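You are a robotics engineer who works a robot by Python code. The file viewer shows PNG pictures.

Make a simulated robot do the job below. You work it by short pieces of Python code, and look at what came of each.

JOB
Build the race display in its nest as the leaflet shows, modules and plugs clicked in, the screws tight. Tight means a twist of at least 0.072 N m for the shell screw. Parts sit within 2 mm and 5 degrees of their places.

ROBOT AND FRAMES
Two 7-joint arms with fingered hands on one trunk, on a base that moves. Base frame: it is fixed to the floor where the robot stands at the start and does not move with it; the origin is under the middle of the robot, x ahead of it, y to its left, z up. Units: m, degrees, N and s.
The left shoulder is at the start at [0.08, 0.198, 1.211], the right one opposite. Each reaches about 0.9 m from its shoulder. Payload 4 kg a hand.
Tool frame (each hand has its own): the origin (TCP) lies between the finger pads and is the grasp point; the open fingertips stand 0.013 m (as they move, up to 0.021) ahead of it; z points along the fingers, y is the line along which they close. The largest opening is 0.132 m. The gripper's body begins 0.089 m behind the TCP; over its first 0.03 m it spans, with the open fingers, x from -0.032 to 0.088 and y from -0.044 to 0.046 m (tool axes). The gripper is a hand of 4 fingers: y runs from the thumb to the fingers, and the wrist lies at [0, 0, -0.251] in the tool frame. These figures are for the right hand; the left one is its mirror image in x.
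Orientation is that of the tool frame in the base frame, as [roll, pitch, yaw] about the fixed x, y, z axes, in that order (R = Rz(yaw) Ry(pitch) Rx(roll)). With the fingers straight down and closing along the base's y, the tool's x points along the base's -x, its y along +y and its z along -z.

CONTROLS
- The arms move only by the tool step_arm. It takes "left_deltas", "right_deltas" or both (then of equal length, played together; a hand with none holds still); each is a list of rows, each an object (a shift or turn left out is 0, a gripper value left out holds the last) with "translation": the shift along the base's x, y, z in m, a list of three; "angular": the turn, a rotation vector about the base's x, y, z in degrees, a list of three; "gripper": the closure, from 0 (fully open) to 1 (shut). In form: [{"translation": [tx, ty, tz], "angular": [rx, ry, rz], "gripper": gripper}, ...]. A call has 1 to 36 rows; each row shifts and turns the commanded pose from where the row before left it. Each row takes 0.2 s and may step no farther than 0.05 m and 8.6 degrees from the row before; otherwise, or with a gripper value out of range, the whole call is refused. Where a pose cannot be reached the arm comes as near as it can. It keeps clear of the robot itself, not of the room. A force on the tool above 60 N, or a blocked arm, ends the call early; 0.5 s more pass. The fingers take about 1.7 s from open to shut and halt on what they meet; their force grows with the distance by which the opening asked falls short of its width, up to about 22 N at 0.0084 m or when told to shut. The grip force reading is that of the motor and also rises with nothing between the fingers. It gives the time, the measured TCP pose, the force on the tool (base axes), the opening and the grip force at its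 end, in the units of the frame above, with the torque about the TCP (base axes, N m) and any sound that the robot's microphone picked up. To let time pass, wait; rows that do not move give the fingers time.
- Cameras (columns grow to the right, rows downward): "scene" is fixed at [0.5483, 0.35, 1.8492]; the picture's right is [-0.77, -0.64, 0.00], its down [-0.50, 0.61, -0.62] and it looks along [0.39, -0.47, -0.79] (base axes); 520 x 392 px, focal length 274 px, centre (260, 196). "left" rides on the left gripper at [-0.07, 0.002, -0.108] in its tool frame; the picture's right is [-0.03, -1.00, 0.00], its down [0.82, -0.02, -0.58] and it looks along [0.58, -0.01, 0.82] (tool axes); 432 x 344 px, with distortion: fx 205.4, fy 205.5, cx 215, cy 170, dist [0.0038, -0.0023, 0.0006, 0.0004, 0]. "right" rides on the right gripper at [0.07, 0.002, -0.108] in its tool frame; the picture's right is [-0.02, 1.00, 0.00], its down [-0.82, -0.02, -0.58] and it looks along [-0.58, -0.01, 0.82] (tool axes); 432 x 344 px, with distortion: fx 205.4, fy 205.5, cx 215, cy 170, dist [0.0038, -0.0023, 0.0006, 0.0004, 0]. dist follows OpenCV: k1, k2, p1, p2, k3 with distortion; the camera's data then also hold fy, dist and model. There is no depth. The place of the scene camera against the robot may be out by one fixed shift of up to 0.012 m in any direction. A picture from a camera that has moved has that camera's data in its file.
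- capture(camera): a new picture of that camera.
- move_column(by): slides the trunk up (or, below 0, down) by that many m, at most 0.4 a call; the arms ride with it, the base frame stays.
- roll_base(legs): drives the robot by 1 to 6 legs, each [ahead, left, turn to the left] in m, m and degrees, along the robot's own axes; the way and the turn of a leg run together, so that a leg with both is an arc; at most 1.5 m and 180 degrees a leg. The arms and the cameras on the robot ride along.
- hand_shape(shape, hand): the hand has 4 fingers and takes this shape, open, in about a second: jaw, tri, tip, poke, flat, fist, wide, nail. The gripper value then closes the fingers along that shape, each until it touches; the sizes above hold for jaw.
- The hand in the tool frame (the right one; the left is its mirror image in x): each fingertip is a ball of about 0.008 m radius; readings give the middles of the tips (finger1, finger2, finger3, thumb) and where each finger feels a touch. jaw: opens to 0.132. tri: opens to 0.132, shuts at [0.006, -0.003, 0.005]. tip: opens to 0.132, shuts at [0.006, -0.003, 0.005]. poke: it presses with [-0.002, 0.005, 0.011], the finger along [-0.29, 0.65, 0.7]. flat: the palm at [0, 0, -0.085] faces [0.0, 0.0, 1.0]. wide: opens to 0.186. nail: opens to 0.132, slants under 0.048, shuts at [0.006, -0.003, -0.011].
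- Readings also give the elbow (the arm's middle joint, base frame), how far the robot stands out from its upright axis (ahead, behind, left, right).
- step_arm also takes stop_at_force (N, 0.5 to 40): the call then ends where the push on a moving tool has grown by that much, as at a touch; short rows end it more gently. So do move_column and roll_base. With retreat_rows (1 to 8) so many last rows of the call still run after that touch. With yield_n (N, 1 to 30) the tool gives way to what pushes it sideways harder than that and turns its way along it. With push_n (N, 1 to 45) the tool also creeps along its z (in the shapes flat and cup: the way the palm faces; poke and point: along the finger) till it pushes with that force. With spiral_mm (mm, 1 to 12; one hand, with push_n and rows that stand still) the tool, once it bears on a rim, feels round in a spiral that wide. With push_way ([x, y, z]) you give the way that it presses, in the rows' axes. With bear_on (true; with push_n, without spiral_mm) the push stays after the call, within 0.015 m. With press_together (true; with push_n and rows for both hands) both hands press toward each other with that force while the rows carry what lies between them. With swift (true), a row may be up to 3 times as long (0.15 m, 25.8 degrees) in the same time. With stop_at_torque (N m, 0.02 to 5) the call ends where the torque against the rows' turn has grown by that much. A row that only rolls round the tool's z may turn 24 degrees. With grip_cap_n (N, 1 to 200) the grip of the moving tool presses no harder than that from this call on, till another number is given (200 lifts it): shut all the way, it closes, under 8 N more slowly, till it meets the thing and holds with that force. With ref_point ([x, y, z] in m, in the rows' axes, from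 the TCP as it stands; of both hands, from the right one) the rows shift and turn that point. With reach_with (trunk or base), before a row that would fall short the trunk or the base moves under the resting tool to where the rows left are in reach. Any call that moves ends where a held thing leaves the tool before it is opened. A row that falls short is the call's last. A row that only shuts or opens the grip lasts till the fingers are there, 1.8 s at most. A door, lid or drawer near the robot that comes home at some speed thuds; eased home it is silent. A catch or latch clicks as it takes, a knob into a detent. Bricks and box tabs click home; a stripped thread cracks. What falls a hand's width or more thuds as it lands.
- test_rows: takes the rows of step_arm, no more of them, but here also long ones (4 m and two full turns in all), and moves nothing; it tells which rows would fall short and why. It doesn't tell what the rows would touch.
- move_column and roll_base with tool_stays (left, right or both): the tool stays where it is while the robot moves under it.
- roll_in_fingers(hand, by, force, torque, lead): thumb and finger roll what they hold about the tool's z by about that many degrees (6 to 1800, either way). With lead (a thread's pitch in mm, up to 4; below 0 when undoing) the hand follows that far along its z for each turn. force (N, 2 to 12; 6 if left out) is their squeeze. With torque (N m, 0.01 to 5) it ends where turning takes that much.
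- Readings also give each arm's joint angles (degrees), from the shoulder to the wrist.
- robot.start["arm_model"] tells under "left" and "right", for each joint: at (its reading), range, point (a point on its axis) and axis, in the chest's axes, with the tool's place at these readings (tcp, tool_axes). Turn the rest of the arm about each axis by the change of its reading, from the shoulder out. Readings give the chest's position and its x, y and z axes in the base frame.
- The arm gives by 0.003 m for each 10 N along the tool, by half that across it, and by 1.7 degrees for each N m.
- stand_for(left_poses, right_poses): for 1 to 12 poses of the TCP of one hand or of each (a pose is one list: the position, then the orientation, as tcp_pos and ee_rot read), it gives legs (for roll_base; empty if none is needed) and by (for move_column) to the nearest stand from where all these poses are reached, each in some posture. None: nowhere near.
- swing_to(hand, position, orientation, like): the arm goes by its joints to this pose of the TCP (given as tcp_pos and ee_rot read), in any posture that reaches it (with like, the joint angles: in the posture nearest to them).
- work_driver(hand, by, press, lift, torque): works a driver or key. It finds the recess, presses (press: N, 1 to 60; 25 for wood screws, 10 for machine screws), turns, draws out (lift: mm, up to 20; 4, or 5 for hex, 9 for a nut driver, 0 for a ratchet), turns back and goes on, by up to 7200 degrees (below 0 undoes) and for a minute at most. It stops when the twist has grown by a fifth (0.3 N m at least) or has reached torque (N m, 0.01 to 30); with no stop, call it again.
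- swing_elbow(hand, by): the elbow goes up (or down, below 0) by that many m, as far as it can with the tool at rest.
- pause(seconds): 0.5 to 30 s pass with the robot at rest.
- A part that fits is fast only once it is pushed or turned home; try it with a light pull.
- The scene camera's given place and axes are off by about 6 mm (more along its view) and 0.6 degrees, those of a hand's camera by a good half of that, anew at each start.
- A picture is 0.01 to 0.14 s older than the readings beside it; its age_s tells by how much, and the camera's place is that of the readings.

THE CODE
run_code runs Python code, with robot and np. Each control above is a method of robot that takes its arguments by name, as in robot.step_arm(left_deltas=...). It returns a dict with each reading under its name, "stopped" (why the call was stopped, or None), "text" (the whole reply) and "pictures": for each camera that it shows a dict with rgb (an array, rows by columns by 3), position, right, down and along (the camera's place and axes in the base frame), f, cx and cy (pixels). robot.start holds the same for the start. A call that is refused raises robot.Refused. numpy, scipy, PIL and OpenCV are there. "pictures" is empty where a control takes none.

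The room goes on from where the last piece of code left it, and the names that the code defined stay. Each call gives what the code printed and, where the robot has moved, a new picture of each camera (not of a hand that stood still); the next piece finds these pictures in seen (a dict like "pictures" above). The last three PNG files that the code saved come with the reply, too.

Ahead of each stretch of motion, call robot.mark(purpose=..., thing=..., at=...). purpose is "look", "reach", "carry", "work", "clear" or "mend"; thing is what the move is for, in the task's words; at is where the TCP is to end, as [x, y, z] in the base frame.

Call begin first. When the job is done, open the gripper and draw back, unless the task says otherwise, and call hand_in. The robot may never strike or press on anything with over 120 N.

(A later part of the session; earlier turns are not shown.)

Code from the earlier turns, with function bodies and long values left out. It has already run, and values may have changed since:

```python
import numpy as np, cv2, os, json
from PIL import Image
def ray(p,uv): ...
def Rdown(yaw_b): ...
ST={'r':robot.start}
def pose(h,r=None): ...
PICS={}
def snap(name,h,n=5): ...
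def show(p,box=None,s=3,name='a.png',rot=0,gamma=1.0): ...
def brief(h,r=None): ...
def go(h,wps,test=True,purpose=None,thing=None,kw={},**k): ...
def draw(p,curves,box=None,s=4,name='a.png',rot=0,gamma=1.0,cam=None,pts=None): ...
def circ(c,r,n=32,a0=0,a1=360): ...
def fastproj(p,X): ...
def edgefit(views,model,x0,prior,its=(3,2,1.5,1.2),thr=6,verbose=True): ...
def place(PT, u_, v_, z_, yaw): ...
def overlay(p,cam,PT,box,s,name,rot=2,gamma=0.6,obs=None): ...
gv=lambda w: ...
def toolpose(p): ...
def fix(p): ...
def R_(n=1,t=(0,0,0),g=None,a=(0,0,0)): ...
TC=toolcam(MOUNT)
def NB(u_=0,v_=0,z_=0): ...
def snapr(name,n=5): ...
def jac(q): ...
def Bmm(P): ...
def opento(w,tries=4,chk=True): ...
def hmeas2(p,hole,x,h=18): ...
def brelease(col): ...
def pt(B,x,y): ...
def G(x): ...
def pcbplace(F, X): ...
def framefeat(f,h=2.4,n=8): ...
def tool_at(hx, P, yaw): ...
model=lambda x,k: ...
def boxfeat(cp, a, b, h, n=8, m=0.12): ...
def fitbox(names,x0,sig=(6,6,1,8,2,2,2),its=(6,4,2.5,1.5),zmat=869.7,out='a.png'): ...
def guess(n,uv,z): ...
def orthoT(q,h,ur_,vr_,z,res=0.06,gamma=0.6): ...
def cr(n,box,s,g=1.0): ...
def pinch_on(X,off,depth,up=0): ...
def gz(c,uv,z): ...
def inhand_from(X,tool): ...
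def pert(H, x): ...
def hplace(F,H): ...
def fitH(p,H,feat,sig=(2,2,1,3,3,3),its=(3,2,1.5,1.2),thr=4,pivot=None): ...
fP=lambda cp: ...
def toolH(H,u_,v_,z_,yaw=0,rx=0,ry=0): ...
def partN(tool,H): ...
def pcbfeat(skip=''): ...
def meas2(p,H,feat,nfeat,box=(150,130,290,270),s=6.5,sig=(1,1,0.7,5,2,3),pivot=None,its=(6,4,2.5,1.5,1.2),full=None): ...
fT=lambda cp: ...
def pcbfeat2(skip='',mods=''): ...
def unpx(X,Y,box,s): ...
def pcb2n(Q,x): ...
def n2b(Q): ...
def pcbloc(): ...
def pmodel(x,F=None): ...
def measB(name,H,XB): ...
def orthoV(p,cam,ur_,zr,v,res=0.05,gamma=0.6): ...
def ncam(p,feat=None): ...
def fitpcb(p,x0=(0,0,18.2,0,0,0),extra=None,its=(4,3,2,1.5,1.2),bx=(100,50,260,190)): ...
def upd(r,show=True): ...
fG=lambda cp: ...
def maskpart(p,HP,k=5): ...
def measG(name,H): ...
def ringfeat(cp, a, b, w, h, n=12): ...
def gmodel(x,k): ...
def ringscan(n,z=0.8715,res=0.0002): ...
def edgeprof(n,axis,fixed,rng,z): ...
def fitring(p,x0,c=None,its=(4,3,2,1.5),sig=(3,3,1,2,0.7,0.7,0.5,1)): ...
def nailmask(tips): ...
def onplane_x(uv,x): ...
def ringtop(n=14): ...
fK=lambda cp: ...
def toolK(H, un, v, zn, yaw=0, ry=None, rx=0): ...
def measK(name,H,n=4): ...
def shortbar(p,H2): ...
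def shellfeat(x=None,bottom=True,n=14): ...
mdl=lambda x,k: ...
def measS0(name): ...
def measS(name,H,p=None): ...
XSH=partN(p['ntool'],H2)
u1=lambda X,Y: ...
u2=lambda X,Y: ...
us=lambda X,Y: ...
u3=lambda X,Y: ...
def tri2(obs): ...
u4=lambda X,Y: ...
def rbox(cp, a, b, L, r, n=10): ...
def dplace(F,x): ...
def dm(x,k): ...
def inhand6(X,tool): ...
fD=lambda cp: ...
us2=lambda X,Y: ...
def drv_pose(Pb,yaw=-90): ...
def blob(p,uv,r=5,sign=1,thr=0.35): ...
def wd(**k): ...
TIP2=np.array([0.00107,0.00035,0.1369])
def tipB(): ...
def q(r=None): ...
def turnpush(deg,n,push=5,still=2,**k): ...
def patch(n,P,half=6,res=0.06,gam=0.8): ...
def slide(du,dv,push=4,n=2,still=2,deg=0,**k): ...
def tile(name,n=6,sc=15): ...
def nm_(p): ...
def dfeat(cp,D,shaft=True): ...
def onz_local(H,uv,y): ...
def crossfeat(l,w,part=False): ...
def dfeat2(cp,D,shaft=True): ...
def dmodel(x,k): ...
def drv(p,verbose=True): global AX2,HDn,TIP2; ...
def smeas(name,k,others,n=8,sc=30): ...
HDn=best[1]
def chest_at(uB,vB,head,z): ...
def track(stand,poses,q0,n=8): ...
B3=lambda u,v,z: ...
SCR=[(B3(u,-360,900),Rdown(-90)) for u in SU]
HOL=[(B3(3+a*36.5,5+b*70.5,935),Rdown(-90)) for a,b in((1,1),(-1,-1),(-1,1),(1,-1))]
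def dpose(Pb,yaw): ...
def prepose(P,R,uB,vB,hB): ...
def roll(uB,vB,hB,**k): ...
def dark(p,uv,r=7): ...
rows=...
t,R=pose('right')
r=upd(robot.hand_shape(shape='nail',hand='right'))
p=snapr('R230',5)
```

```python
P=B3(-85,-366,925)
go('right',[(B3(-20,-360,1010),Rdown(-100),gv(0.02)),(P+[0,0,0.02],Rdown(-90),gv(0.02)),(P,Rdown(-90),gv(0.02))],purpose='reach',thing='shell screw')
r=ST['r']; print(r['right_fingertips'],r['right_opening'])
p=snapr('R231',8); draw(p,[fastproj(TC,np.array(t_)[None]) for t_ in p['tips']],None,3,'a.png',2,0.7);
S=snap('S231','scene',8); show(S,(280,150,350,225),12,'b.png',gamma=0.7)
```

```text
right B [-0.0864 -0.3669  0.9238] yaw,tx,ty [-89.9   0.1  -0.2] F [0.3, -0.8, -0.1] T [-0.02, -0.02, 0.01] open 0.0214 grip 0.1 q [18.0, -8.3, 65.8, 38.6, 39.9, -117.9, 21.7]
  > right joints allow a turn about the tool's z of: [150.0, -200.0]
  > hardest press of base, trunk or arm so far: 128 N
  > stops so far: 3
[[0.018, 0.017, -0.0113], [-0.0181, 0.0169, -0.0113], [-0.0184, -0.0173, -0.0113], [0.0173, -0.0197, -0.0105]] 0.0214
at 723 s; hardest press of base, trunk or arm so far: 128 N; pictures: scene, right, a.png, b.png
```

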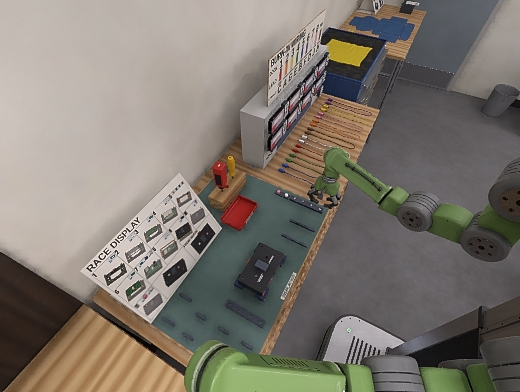

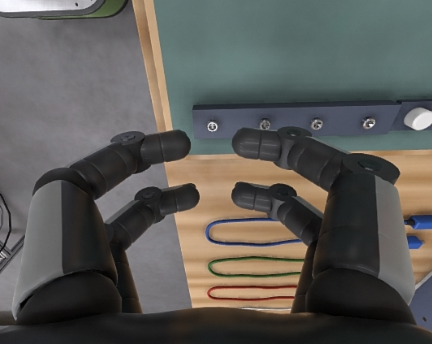

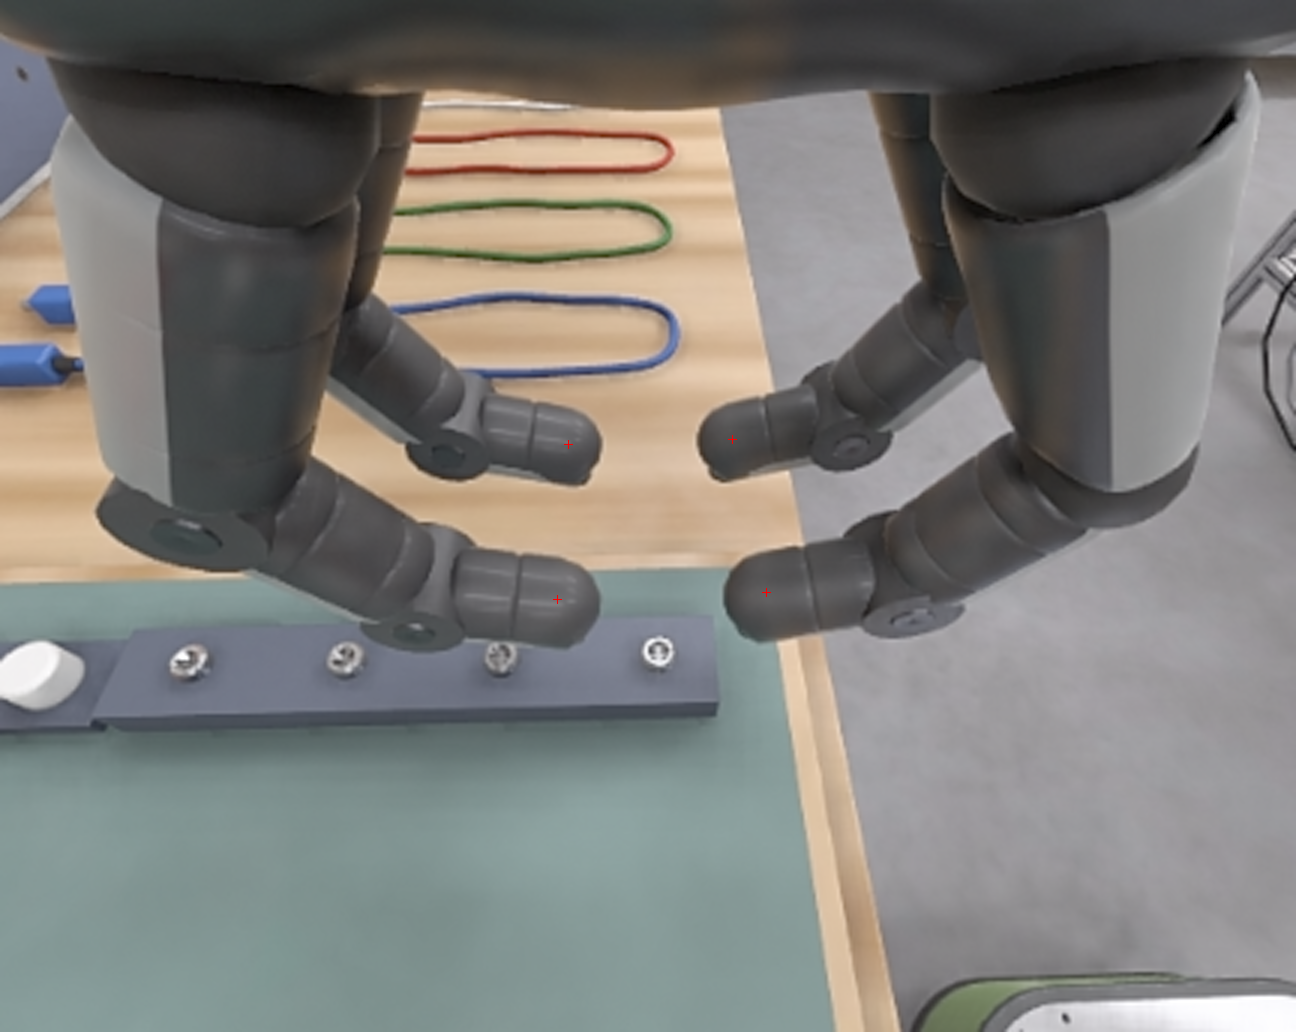

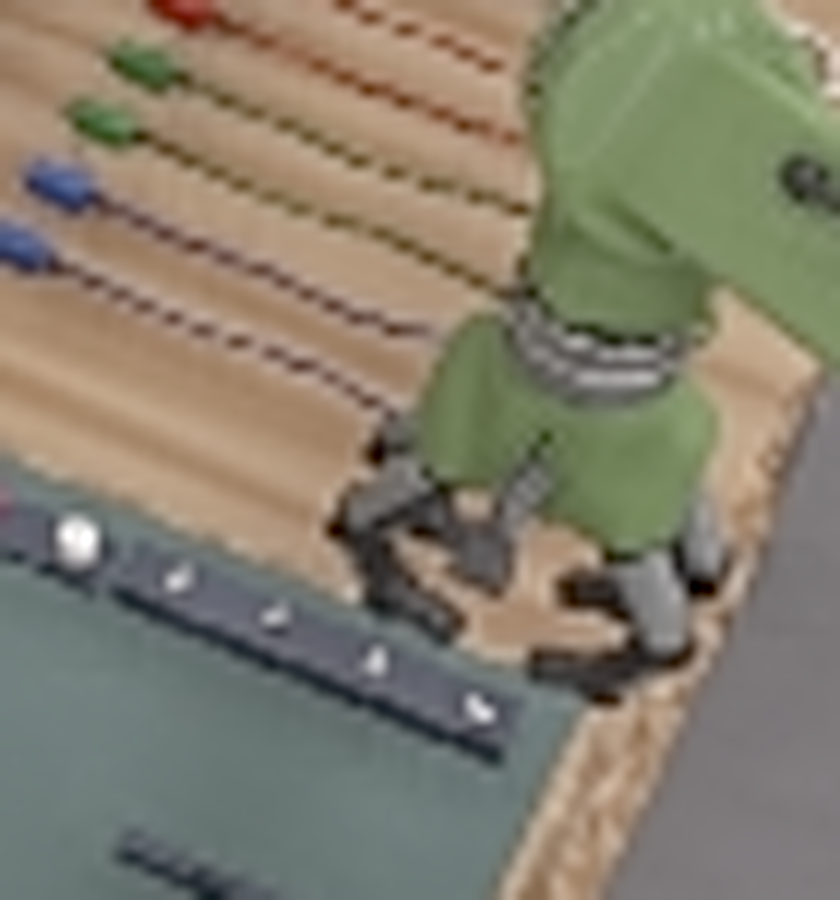

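```python
p=snapr('R232',16)
show(p,(185,95,432,145),5.5,'a.png',rot=2,gamma=0.8)
show(p,(140,110,300,220),8,'b.png',rot=2,gamma=0.5)
show(p,(305,108,432,140),11,'c.png',rot=2,gamma=0.8)
```

```text
at 723 s; hardest press of base, trunk or arm so far: 128 N; pictures: a.png, b.png, c.png
```

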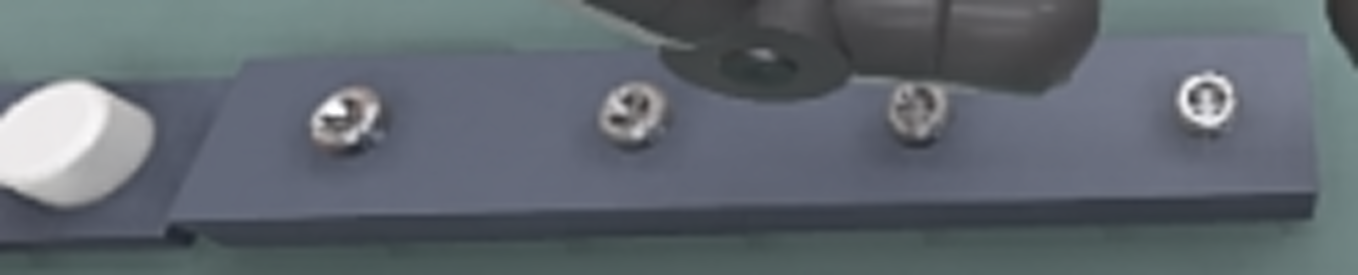

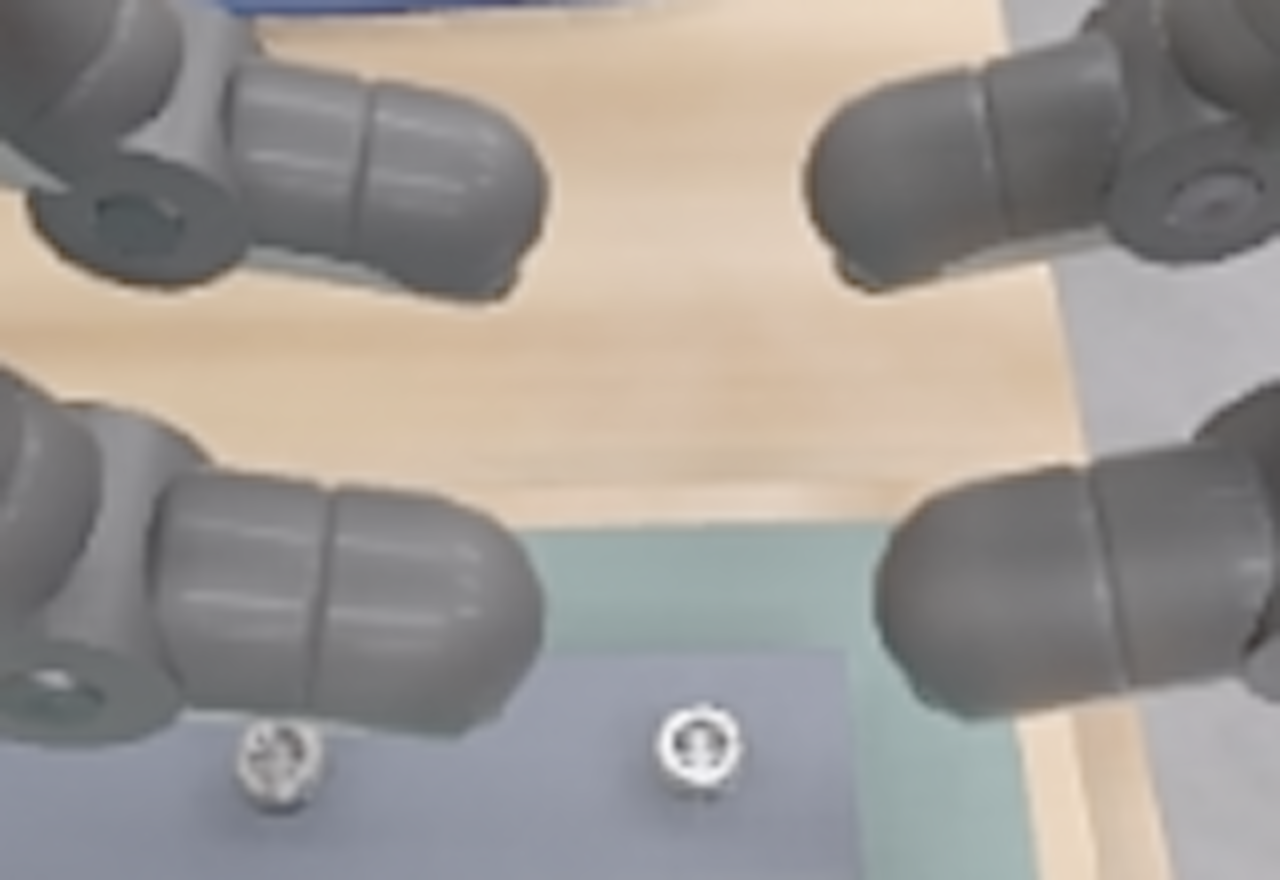

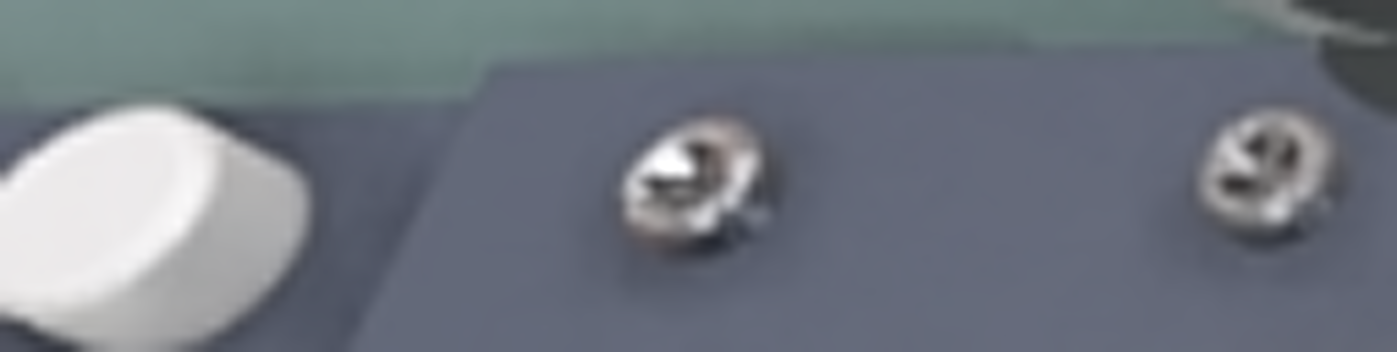

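```python
p=PICS['R232']; bA=(185,95,432,145)
for XY in [(1207,98),(918,108),(632,113),(345,117)]:
    print(guess('R232',unpx(*XY,bA,5.5),0.885).round(1))
s4=guess('R232',unpx(1207,98,bA,5.5),0.885)
PINCH=np.array([0.0177,-0.0007,-0.0018])
def npose(Pb,yaw): R=Rdown(yaw); return np.array(Pb)-R@PINCH,R
P,R=npose(B3(s4[0],s4[1],896),-120)
go('right',[(P,R)],purpose='reach',thing='shell screw')
p=snapr('R233',8); print(p['tips'])
show(p,(140,100,300,220),8,'b.png',rot=2,gamma=0.6)
```

```text
[ -87.3 -360.   885. ]
[ -47.7 -359.7  885. ]
[  -8.6 -360.1  885. ]
[  30.5 -360.6  885. ]
right B [-0.0952 -0.3745  0.8948] yaw,tx,ty [-120.    -0.3    0.2] F [-0.4, -0.5, 0.6] T [0.01, 0.01, -0.01] open 0.0194 grip 0.0 q [19.2, -8.5, 65.0, 34.5, 35.7, -110.9, 46.9]
  > right joints allow a turn about the tool's z of: [130.0, -230.0]
  > hardest press of base, trunk or arm so far: 128 N
  > stops so far: 3
[[ 0.0183  0.0173 -0.0111]
 [-0.0181  0.0178 -0.0111]
 [-0.0174 -0.0175 -0.0115]
 [ 0.0171 -0.0172 -0.0098]]
at 724 s; hardest press of base, trunk or arm so far: 128 N; pictures: scene, right, b.png
```

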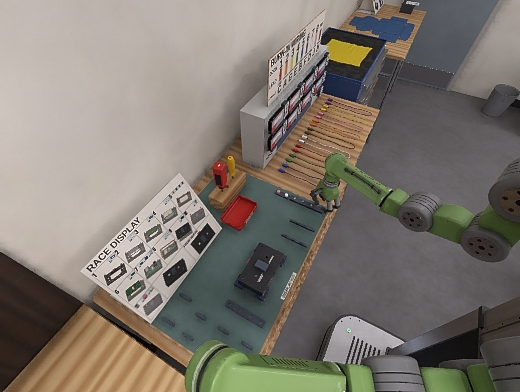

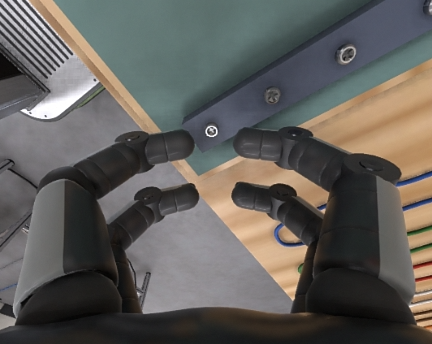

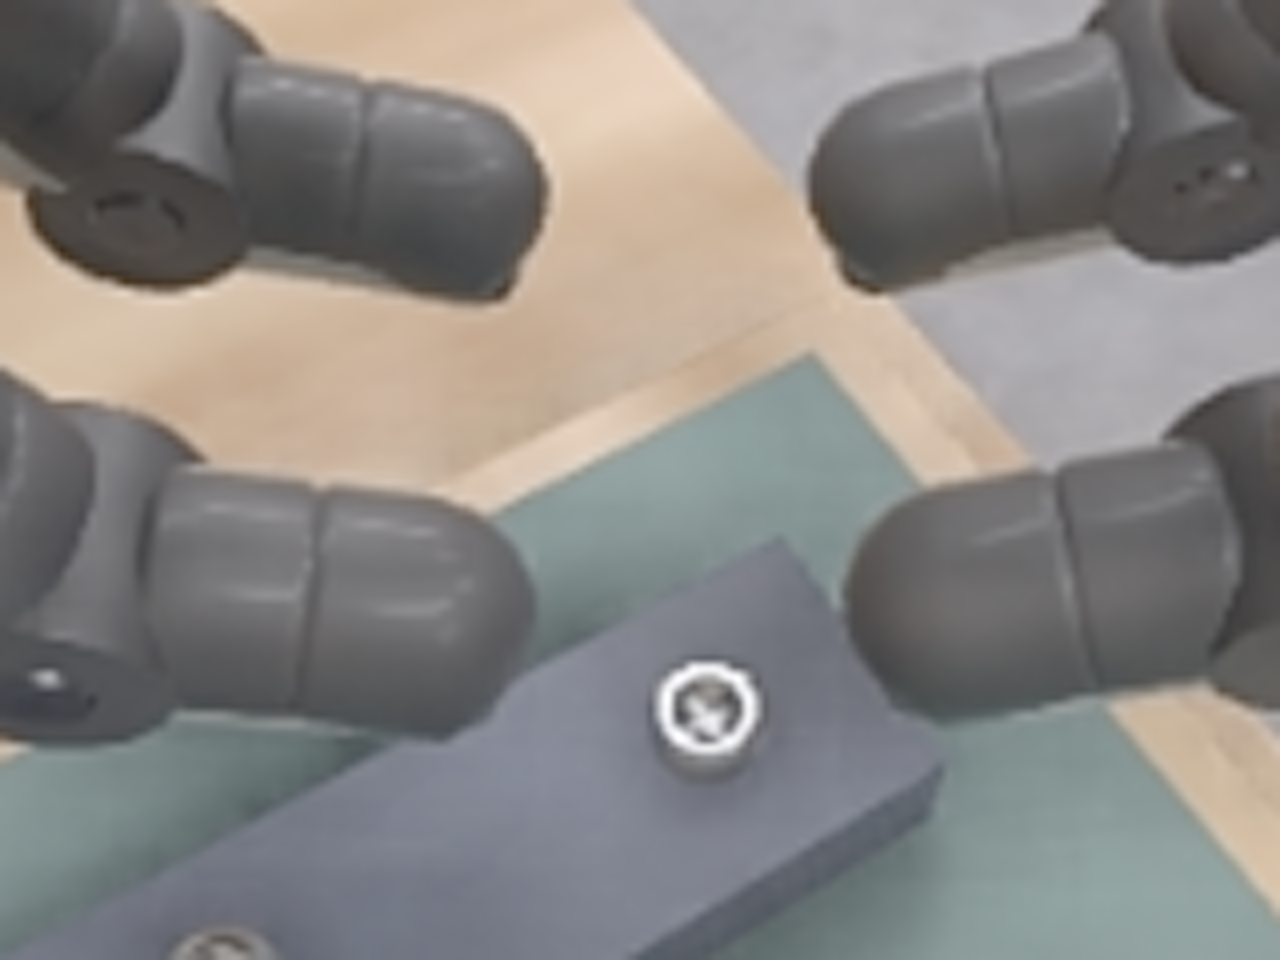

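```python
bN=(140,100,300,220)
def ballfit(p,i):
    # silhouette of the front of a fingertip ball, fitted in x,y at the read height
    T=p['tips'][i]*1000; sg=-np.sign(T[1]); cp=TC['position']*1000
    def feat(c,r=8.0):
        d=c-cp; D=np.linalg.norm(d); d/=D; e1=np.array([0,sg,0.]); e1-=d*(e1@d); e1/=np.linalg.norm(e1); e2=np.cross(d,e1)
        if e2[2]>0: e2=-e2
        a=np.radians(np.linspace(-15,85,16)); cc=c-d*r*r/D; rr=r*np.sqrt(1-(r/D)**2)
        return (cc+rr*(np.cos(a)[:,None]*e1+np.sin(a)[:,None]*e2))/1000,-np.sin(a)[:,None]*e1+np.cos(a)[:,None]*e2
    x,sd,o=edgefit([(nm_(p),lambda x:TC)],lambda x,k:feat(T+[x[0],x[1],0]),np.zeros(2),lambda x:x/2,its=(2.5,1.5),thr=4,verbose=False)
    return T+[x[0],x[1],0]
def headfit(p,uv0,z,r=4.0):
    c=p.get('ncam') or fix(p); r_=ray(c,uv0)[0]; P0=Bmm(c['position']+r_*(z/1000-c['position'][2])/r_[2])
    cB=Bmm(c['position']); a=np.degrees(np.arctan2(cB[1]-P0[1],cB[0]-P0[0]))
    F=circ([0,0,-0.8],r,20,a+70,a+290)
    x,sd,o=edgefit([(nm_(p),lambda x:c)],lambda x,k:place(F,P0[0]+x[0],P0[1]+x[1],z,0),np.zeros(2),lambda x:x/3,its=(2.5,1.5),thr=4,verbose=False)
    return P0+[x[0],x[1],0],c,place(F,P0[0]+x[0],P0[1]+x[1],z,0)
def pinchoff(name,uv0,z=885.0):
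    p=PICS[name]; S_,c,F=headfit(p,uv0,z); t,R=toolpose(p)
    b1,b2=ballfit(p,0),ballfit(p,3); mid=(b1+b2)/2
    M=Bmm(t+R@(mid/1000)); print('balls',b1.round(1),b2.round(1),'screw',S_.round(1),'mid',M.round(1),'d',(S_-M).round(1))
    return S_-M,overlay(p,c,F,bN,8,None,gamma=0.7)
d,a=pinchoff('R233',unpx(707,709,bN,8)); Image.fromarray(a).save('a.png')
for uv in [(272,95),(346,52)]: print(headfit(PICS['R233'],np.array(uv,float),885)[0].round(1))
```

```text
balls [ 18.8  18.2 -11.1] [ 18.1 -18.1  -9.8] screw [ -87.1 -360.2  885. ] mid [ -84.5 -358.6  905.4] d [ -2.6  -1.6 -20.4]
[ -46.7 -359.7  885. ]
[  -7.4 -359.7  885. ]
at 724 s; hardest press of base, trunk or arm so far: 128 N; pictures: a.png
```

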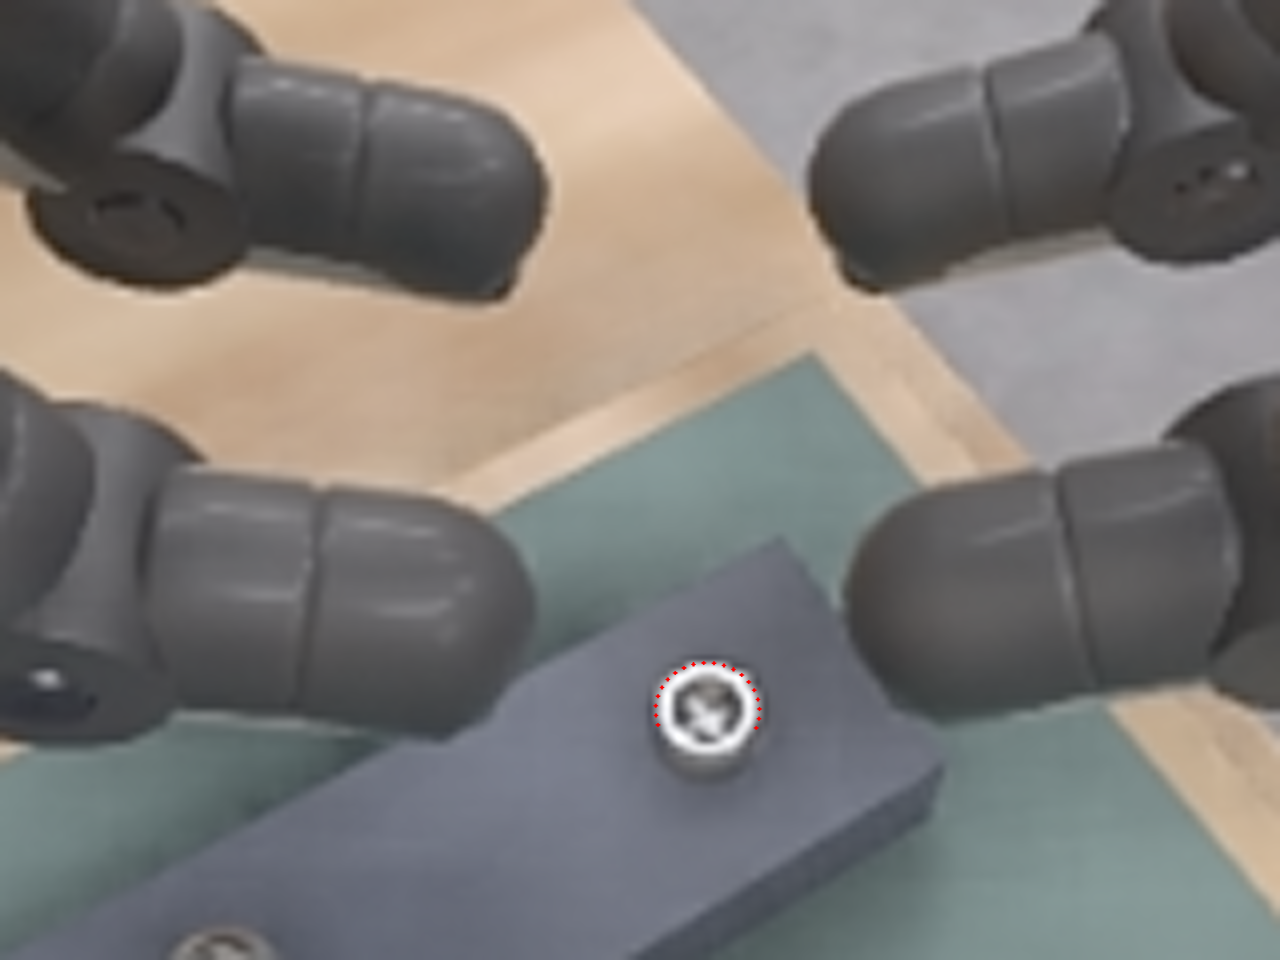

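```python
r=upd(robot.step_arm(right_deltas=R_(1,[-0.0016,-0.0009,-0.003])+R_(1,[-0.0008,-0.0004,-0.004])+R_(1,[0,0,-0.002]))); brief('right')
r=upd(robot.step_arm(right_deltas=R_(4),push_n=3)); brief('right'); print(r.get('right_touch'),r['right_fingertips'],r.get('right_mean force'))
p=snapr('R234',8)
uv=fastproj(fix(p),B3(-87.1,-360.2,885)[None])[0]
d,a=pinchoff('R234',uv); Image.fromarray(a).save('a.png')
```

```text
right B [-0.097  -0.3761  0.8859] yaw,tx,ty [-120.    -0.3    0.2] F [-0.2, -0.4, -0.6] T [0.01, -0.02, 0.0] open 0.0194 grip 0.1 q [19.4, -8.4, 63.7, 34.6, 35.0, -109.3, 45.8]
right B [-0.0973 -0.3761  0.8815] yaw,tx,ty [-119.9   -0.2    0.2] F [-0.3, 0.3, -0.1] T [0.0, 0.02, -0.02] open 0.0194 grip 0.0 q [19.5, -8.1, 63.0, 34.4, 34.5, -108.5, 45.3]
None [[0.0183, 0.0173, -0.0111], [-0.0181, 0.0178, -0.0111], [-0.0174, -0.0175, -0.0115], [0.0171, -0.0172, -0.0098]] [0.23, 0.31, 0.07]
balls [ 19.2  18.2 -11.1] [ 18.6 -18.1  -9.8] screw [ -87.4 -359.7  885. ] mid [ -87.7 -360.1  892. ] d [ 0.3  0.4 -7. ]
at 727 s; hardest press of base, trunk or arm so far: 128 N; pictures: scene, right, a.png
```

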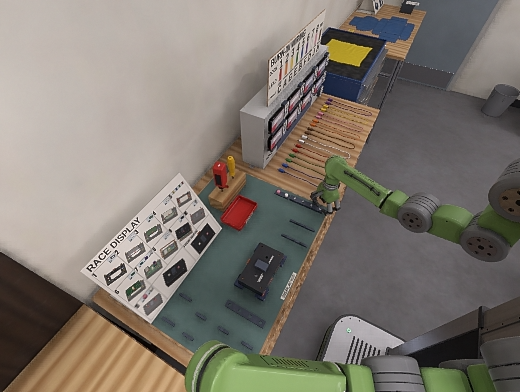

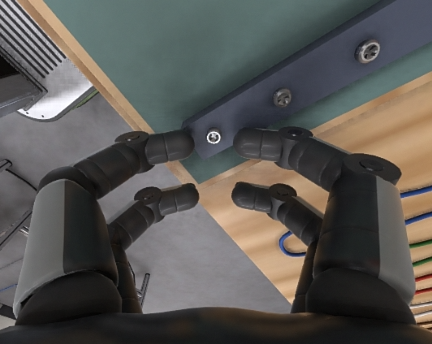

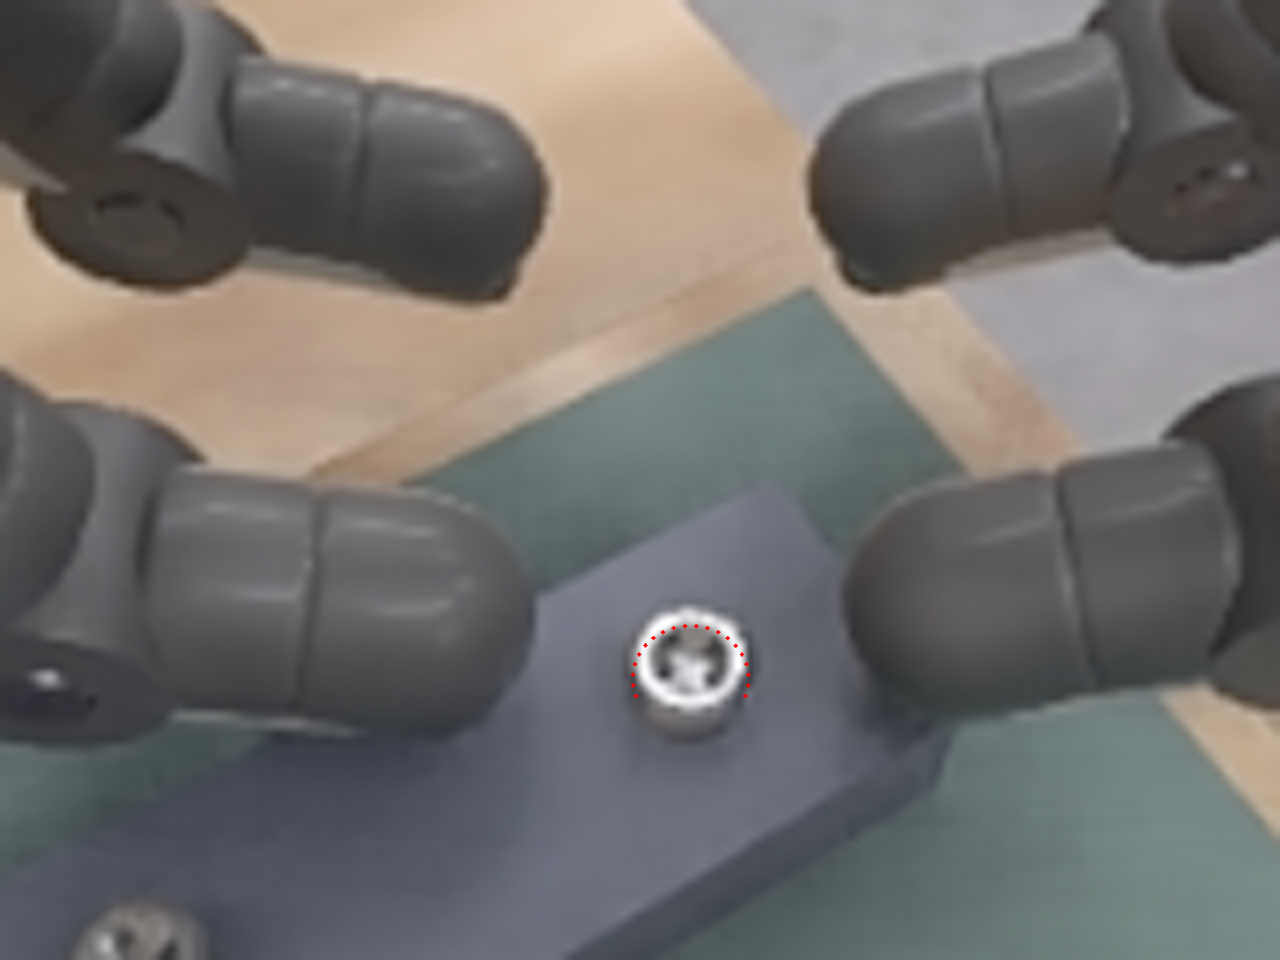

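```python
r=upd(robot.step_arm(right_deltas=R_(3),push_n=3)); brief('right'); print(r.get('right_touch'),r['right_fingertips'],r.get('right_mean force'))
r=upd(robot.step_arm(right_deltas=R_(1,g=1.0)+R_(2,g=1.0),push_n=3,grip_cap_n=5)); brief('right'); print(r.get('right_touch'),r['right_fingertips'],r.get('right_mean force'))
p=snapr('R235',8); show(p,(170,110,260,170),14,'a.png',rot=2,gamma=0.6)
```

```text
right B [-0.0991 -0.3761  0.8791] yaw,tx,ty [-119.9   -0.2    0.2] F [-0.7, -0.1, 2.6] T [0.05, 0.03, 0.03] open 0.0199 grip 0.1 q [19.5, -7.9, 62.5, 34.4, 34.3, -107.9, 45.0]
[[0.0187, 0.0184, -0.0025], None, None, [0.02, -0.014, -0.0027]] [[0.0183, 0.0173, -0.0111], [-0.0181, 0.0178, -0.0111], [-0.0174, -0.0175, -0.0115], [0.0187, -0.0184, -0.0114]] [-0.09, 0.11, 0.68]
right B [-0.099  -0.3757  0.8789] yaw,tx,ty [-120.    -0.2    0.1] F [0.1, 0.1, 3.0] T [0.07, -0.03, -0.05] open 0.0029 grip 5.1 q [19.5, -7.9, 62.4, 34.4, 34.3, -107.8, 45.0]
[[0.0181, 0.008, -0.0057], None, None, [0.0183, -0.0063, -0.006]] [[0.0178, 0.0101, -0.0108], [-0.0182, 0.0072, -0.0099], [-0.0183, -0.0072, -0.0101], [0.0178, -0.0112, -0.0103]] [-0.23, 0.14, 3.01]
at 729 s; hardest press of base, trunk or arm so far: 128 N; pictures: scene, right, a.png
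```

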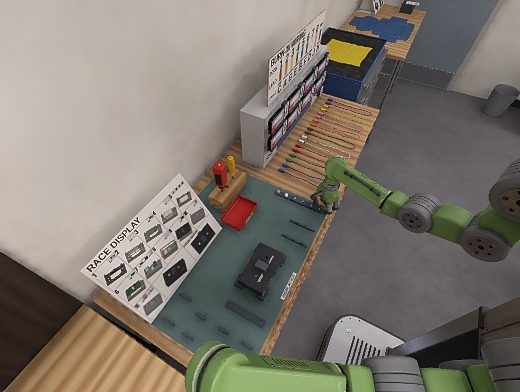

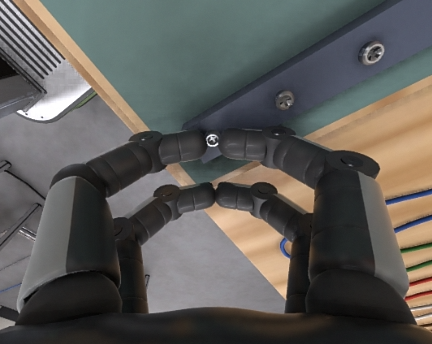

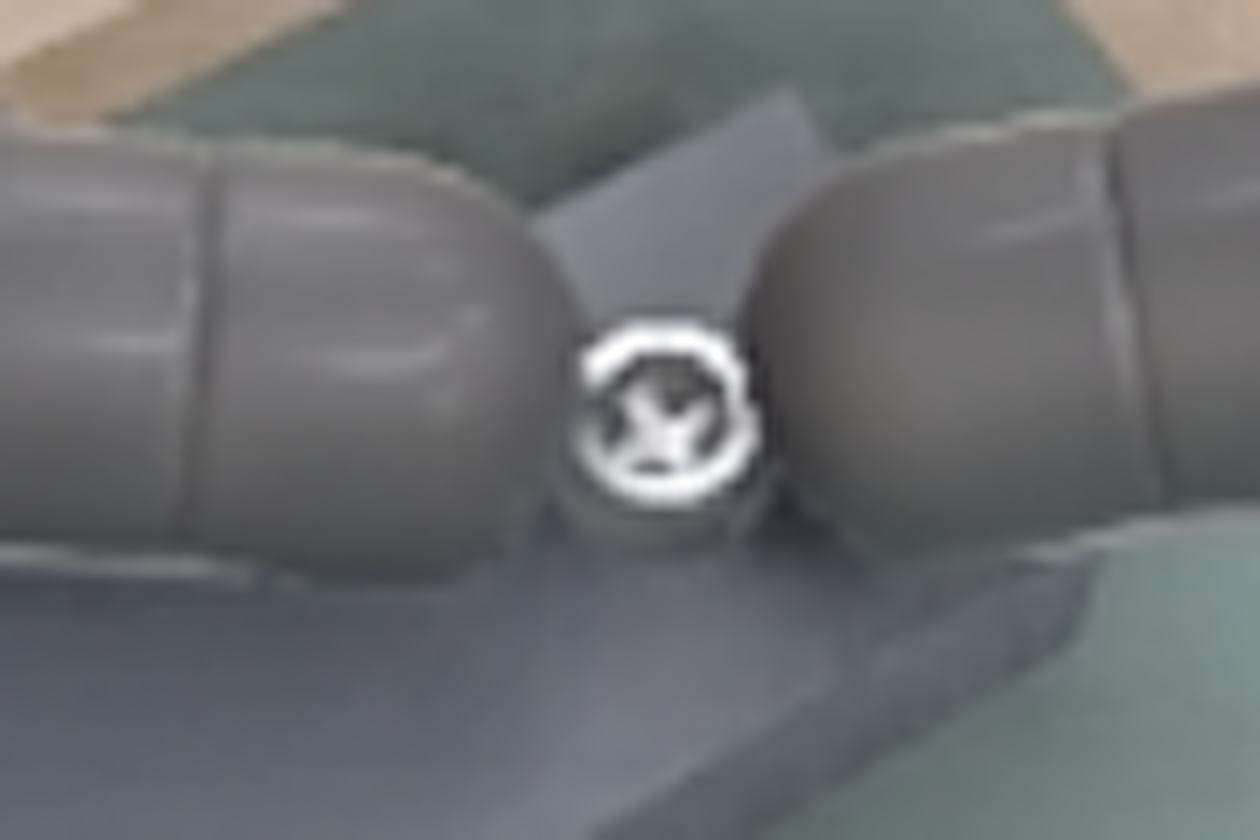

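```python
def fin(r=None):
    r=r or ST['r']; T=np.array(r['right_fingertips'])*1000; tc=r.get('right_touch')
    print('   A',T[0].round(1),T[3].round(1),'gap %.1f'%(T[0,1]-T[3,1]-16),'B gap %.1f'%(T[1,1]-T[2,1]-16),'touch',None if tc is None else [None if x is None else (np.array(x)*1000).round(1).tolist() for x in tc],'grip',r['right_grip_force'],'z',round(r['right_tcp_pos'][2]*1000,1),'F',r['right_contact_force'],r.get('right_mean force'))
r=upd(robot.step_arm(right_deltas=R_(3,g=1.0),push_n=2.5,grip_cap_n=9)); fin()
pa=snapr('R236',5)
robot.mark(purpose='carry',thing='shell screw',at=[float(x) for x in B3(-33,-66,925)])
r=upd(robot.step_arm(right_deltas=R_(2,[0,0,0.0025])+R_(1))); fin()
p=snapr('R237',5); bS=(185,115,245,160)
Image.fromarray(np.hstack([draw(x,[],bS,11,None,2,0.6) for x in (pa,p)])).save('a.png')
```

```text
A [ 17.8  10.1 -10.8] [ 17.3 -10.8 -12.1] gap 4.9 B gap -4.3 touch [[18.3, 4.4, -5.4], None, None, [17.8, -5.1, -7.6]] grip 4.5 z 878.7 F [-0.6, 0.4, 3.6] [0.19, -0.08, 2.18]
   A [ 18.5   9.2 -11.5] [ 17.3 -10.8 -12.1] gap 4.0 B gap -4.3 touch [[17.9, 3.6, -3.6], None, None, [19.4, -4.7, -4.3]] grip 9.0 z 881.4 F [-0.6, 0.2, 0.4] None
at 731 s; hardest press of base, trunk or arm so far: 128 N; pictures: scene, right, a.png
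```

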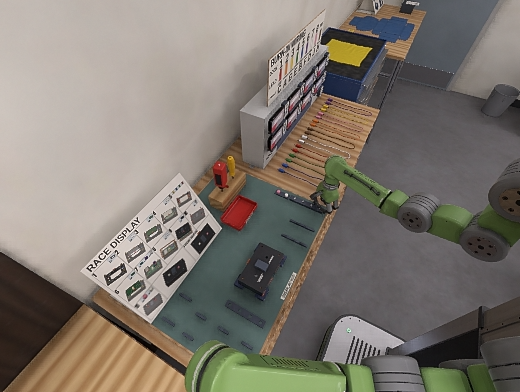

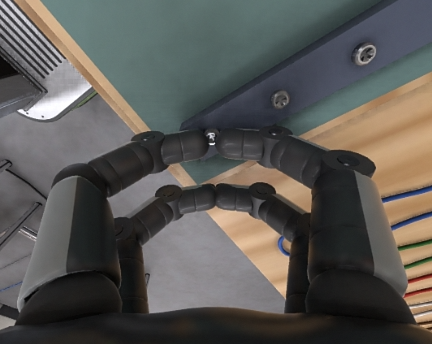

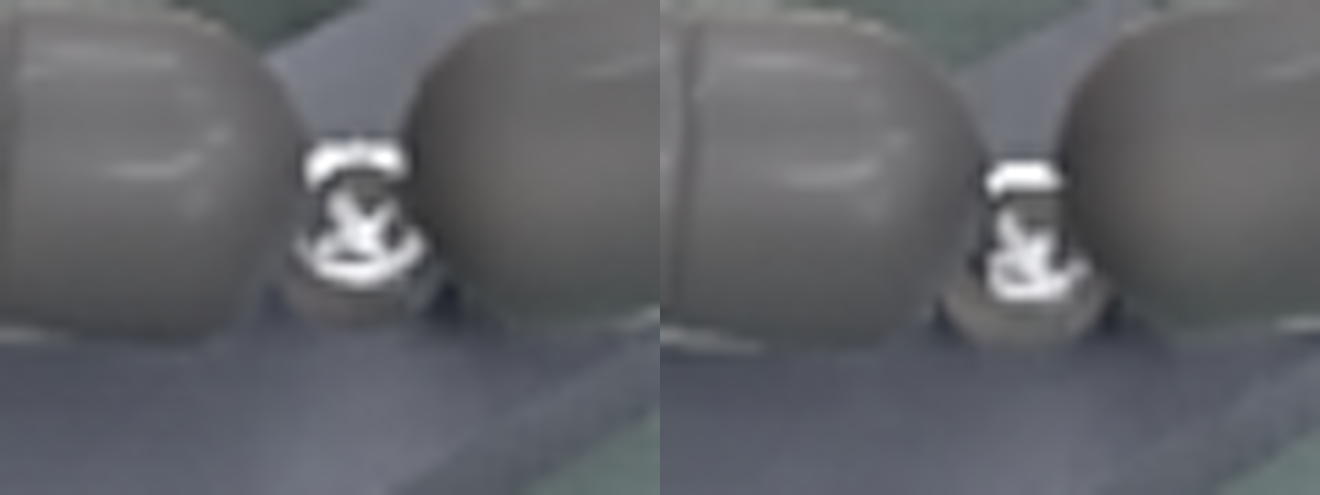

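```python
r=upd(robot.step_arm(right_deltas=R_(6),push_n=5)); fin()
pa=snapr('R238',5)
r=upd(robot.step_arm(right_deltas=R_(3,[0,0,0.002])+R_(1))); fin()
p=snapr('R239',5)
Image.fromarray(np.hstack([draw(x,[],bS,11,None,2,0.6) for x in (pa,p)])).save('a.png')
```

```text
A [ 18.5   9.2 -11.5] [ 17.3 -10.8 -12.1] gap 4.0 B gap -4.3 touch [[17.9, 4.4, -4.1], None, None, [18.5, -4.8, -3.7]] grip 9.1 z 880.1 F [-0.1, 0.9, 5.4] [-0.22, -0.11, 3.45]
   A [ 18.5   9.2 -11.5] [ 17.3 -10.8 -12.1] gap 4.0 B gap -4.3 touch [[17.6, 3.2, -3.5], None, None, [19.2, -4.6, -4.0]] grip 9.0 z 883.2 F [0.4, 0.1, -0.1] None
at 733 s; hardest press of base, trunk or arm so far: 128 N; pictures: scene, a.png
```

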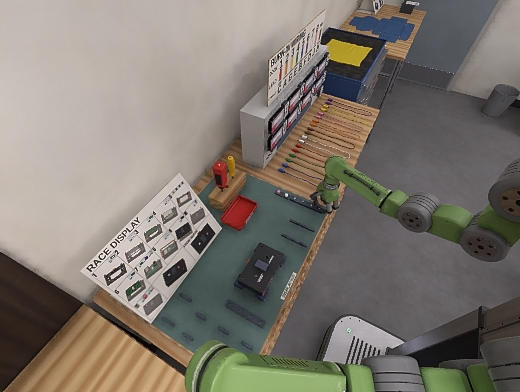

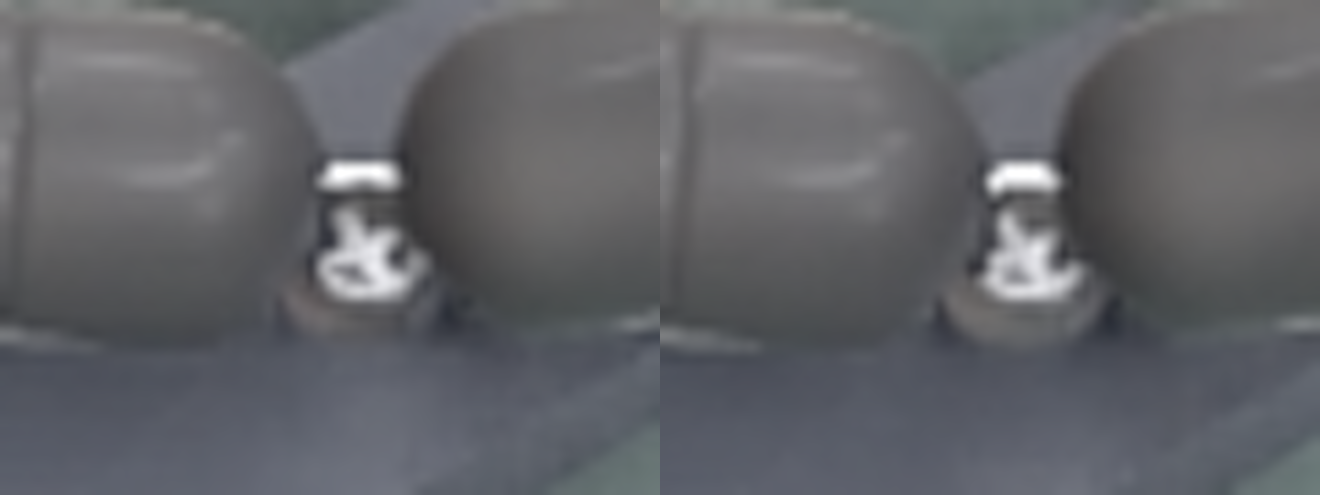

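```python
print(XSH)
r=upd(robot.step_arm(right_deltas=R_(2,[0,0,0.004])+R_(2,[0,0,0.008]))); fin()
p=snapr('R240',8); show(p,(185,105,245,160),16,'a.png',rot=2,gamma=0.6)
```

```text
[  -0.6     0.4    37.87 -179.89    0.03    0.57]
   A [ 18.5   9.2 -11.5] [ 17.3 -10.8 -12.1] gap 4.0 B gap -4.3 touch [[17.7, 3.5, -3.5], None, None, [19.7, -4.9, -3.8]] grip 9.2 z 906.7 F [-1.1, 0.9, 0.9] None
at 735 s; hardest press of base, trunk or arm so far: 128 N; pictures: scene, right, a.png
```

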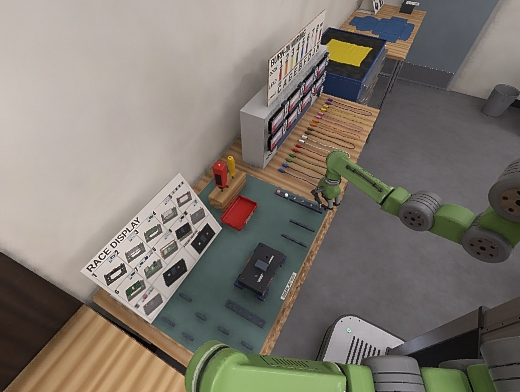

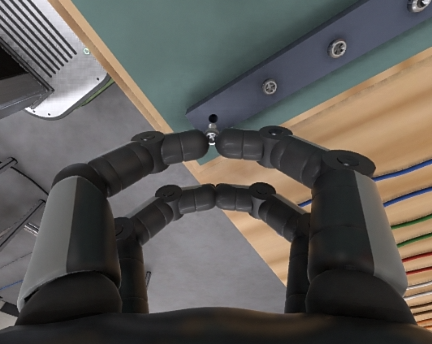

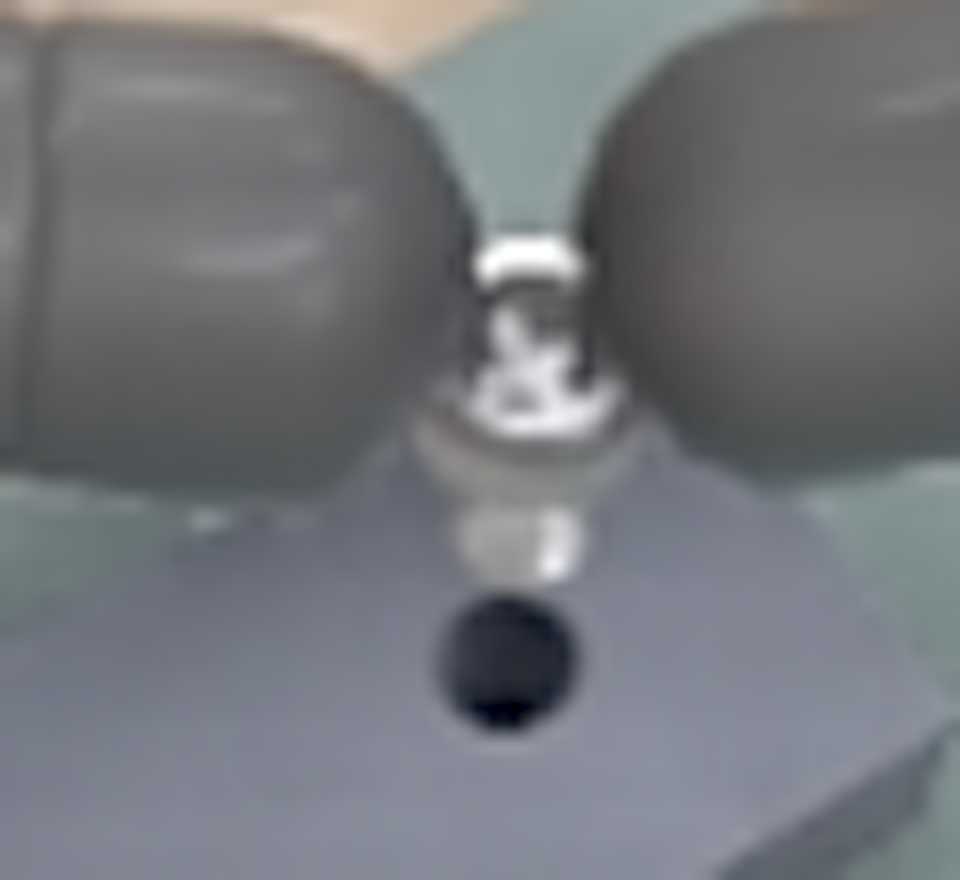

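```python
bS2=(185,105,245,160)
def ontool_z(uv,z):
    d=ray(TC,uv)[0]; o=TC['position']; return (o+d*(z/1000-o[2])/d[2])*1000
hT=ontool_z(unpx(532,337,bS2,16),-5.0); print('head top',hT)
print('end front',ontool_z(unpx(520,595,bS2,16),10.6),'head bottom front',ontool_z(unpx(527,505,bS2,16),-1.5))
END=np.array([hT[0],hT[1]+0.15,10.6])/1000
HOLES={'NR':(-37.1,-70.1),'NL':(-37.1,70.9),'FR':(35.9,-70.1),'FL':(35.9,70.9)}
def spose(Pb,yaw=-120): R=Rdown(yaw); return np.array(Pb)-R@END,R
P,R=spose(NB(*HOLES['NR'],37.7+6)); t,R0_=pose('right')
print(Bmm(P))
go('right',[(t+np.array([0,0,0.03])+0.1*(P-t)*[1,1,0],R),(P+[0,0,0.018]+0.12*(t-P)*[1,1,0],R),(P,R)],purpose='carry',thing='shell screw'); fin()
p=snapr('R241',10); show(p,(185,105,245,160),16,'a.png',rot=2,gamma=0.5); show(p,None,3,'b.png',rot=2,gamma=0.6)
```

```text
head top [18.495  -0.9913 -5.    ]
end front [21.4196 -0.6004 10.6   ] head bottom front [23.0911 -0.6858 -1.5   ]
[-42.2634 -81.6078 932.1   ]
right B [-0.0423 -0.0821  0.9321] yaw,tx,ty [-119.9    0.3   -0.1] F [1.0, -0.1, -0.7] T [-0.04, -0.01, 0.03] open 0.001 grip 8.4 q [-17.2, 5.1, 64.8, 20.1, 35.3, -109.1, 82.3]
  > right_touch: [[0.018, 0.0028, -0.0041], -, -, [0.0187, -0.0043, -0.0039]]
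  > right joints allow a turn about the tool's z of: [90.0, -260.0]
  > hardest press of base, trunk or arm so far: 128 N
  > stops so far: 3
   A [ 18.5   9.2 -11.5] [ 17.3 -10.8 -12.1] gap 4.0 B gap -4.3 touch [[18.0, 2.8, -4.1], None, None, [18.7, -4.3, -3.9]] grip 8.4 z 932.1 F [1.0, -0.1, -0.7] None
at 738 s; hardest press of base, trunk or arm so far: 128 N; pictures: scene, right, a.png, b.png
```

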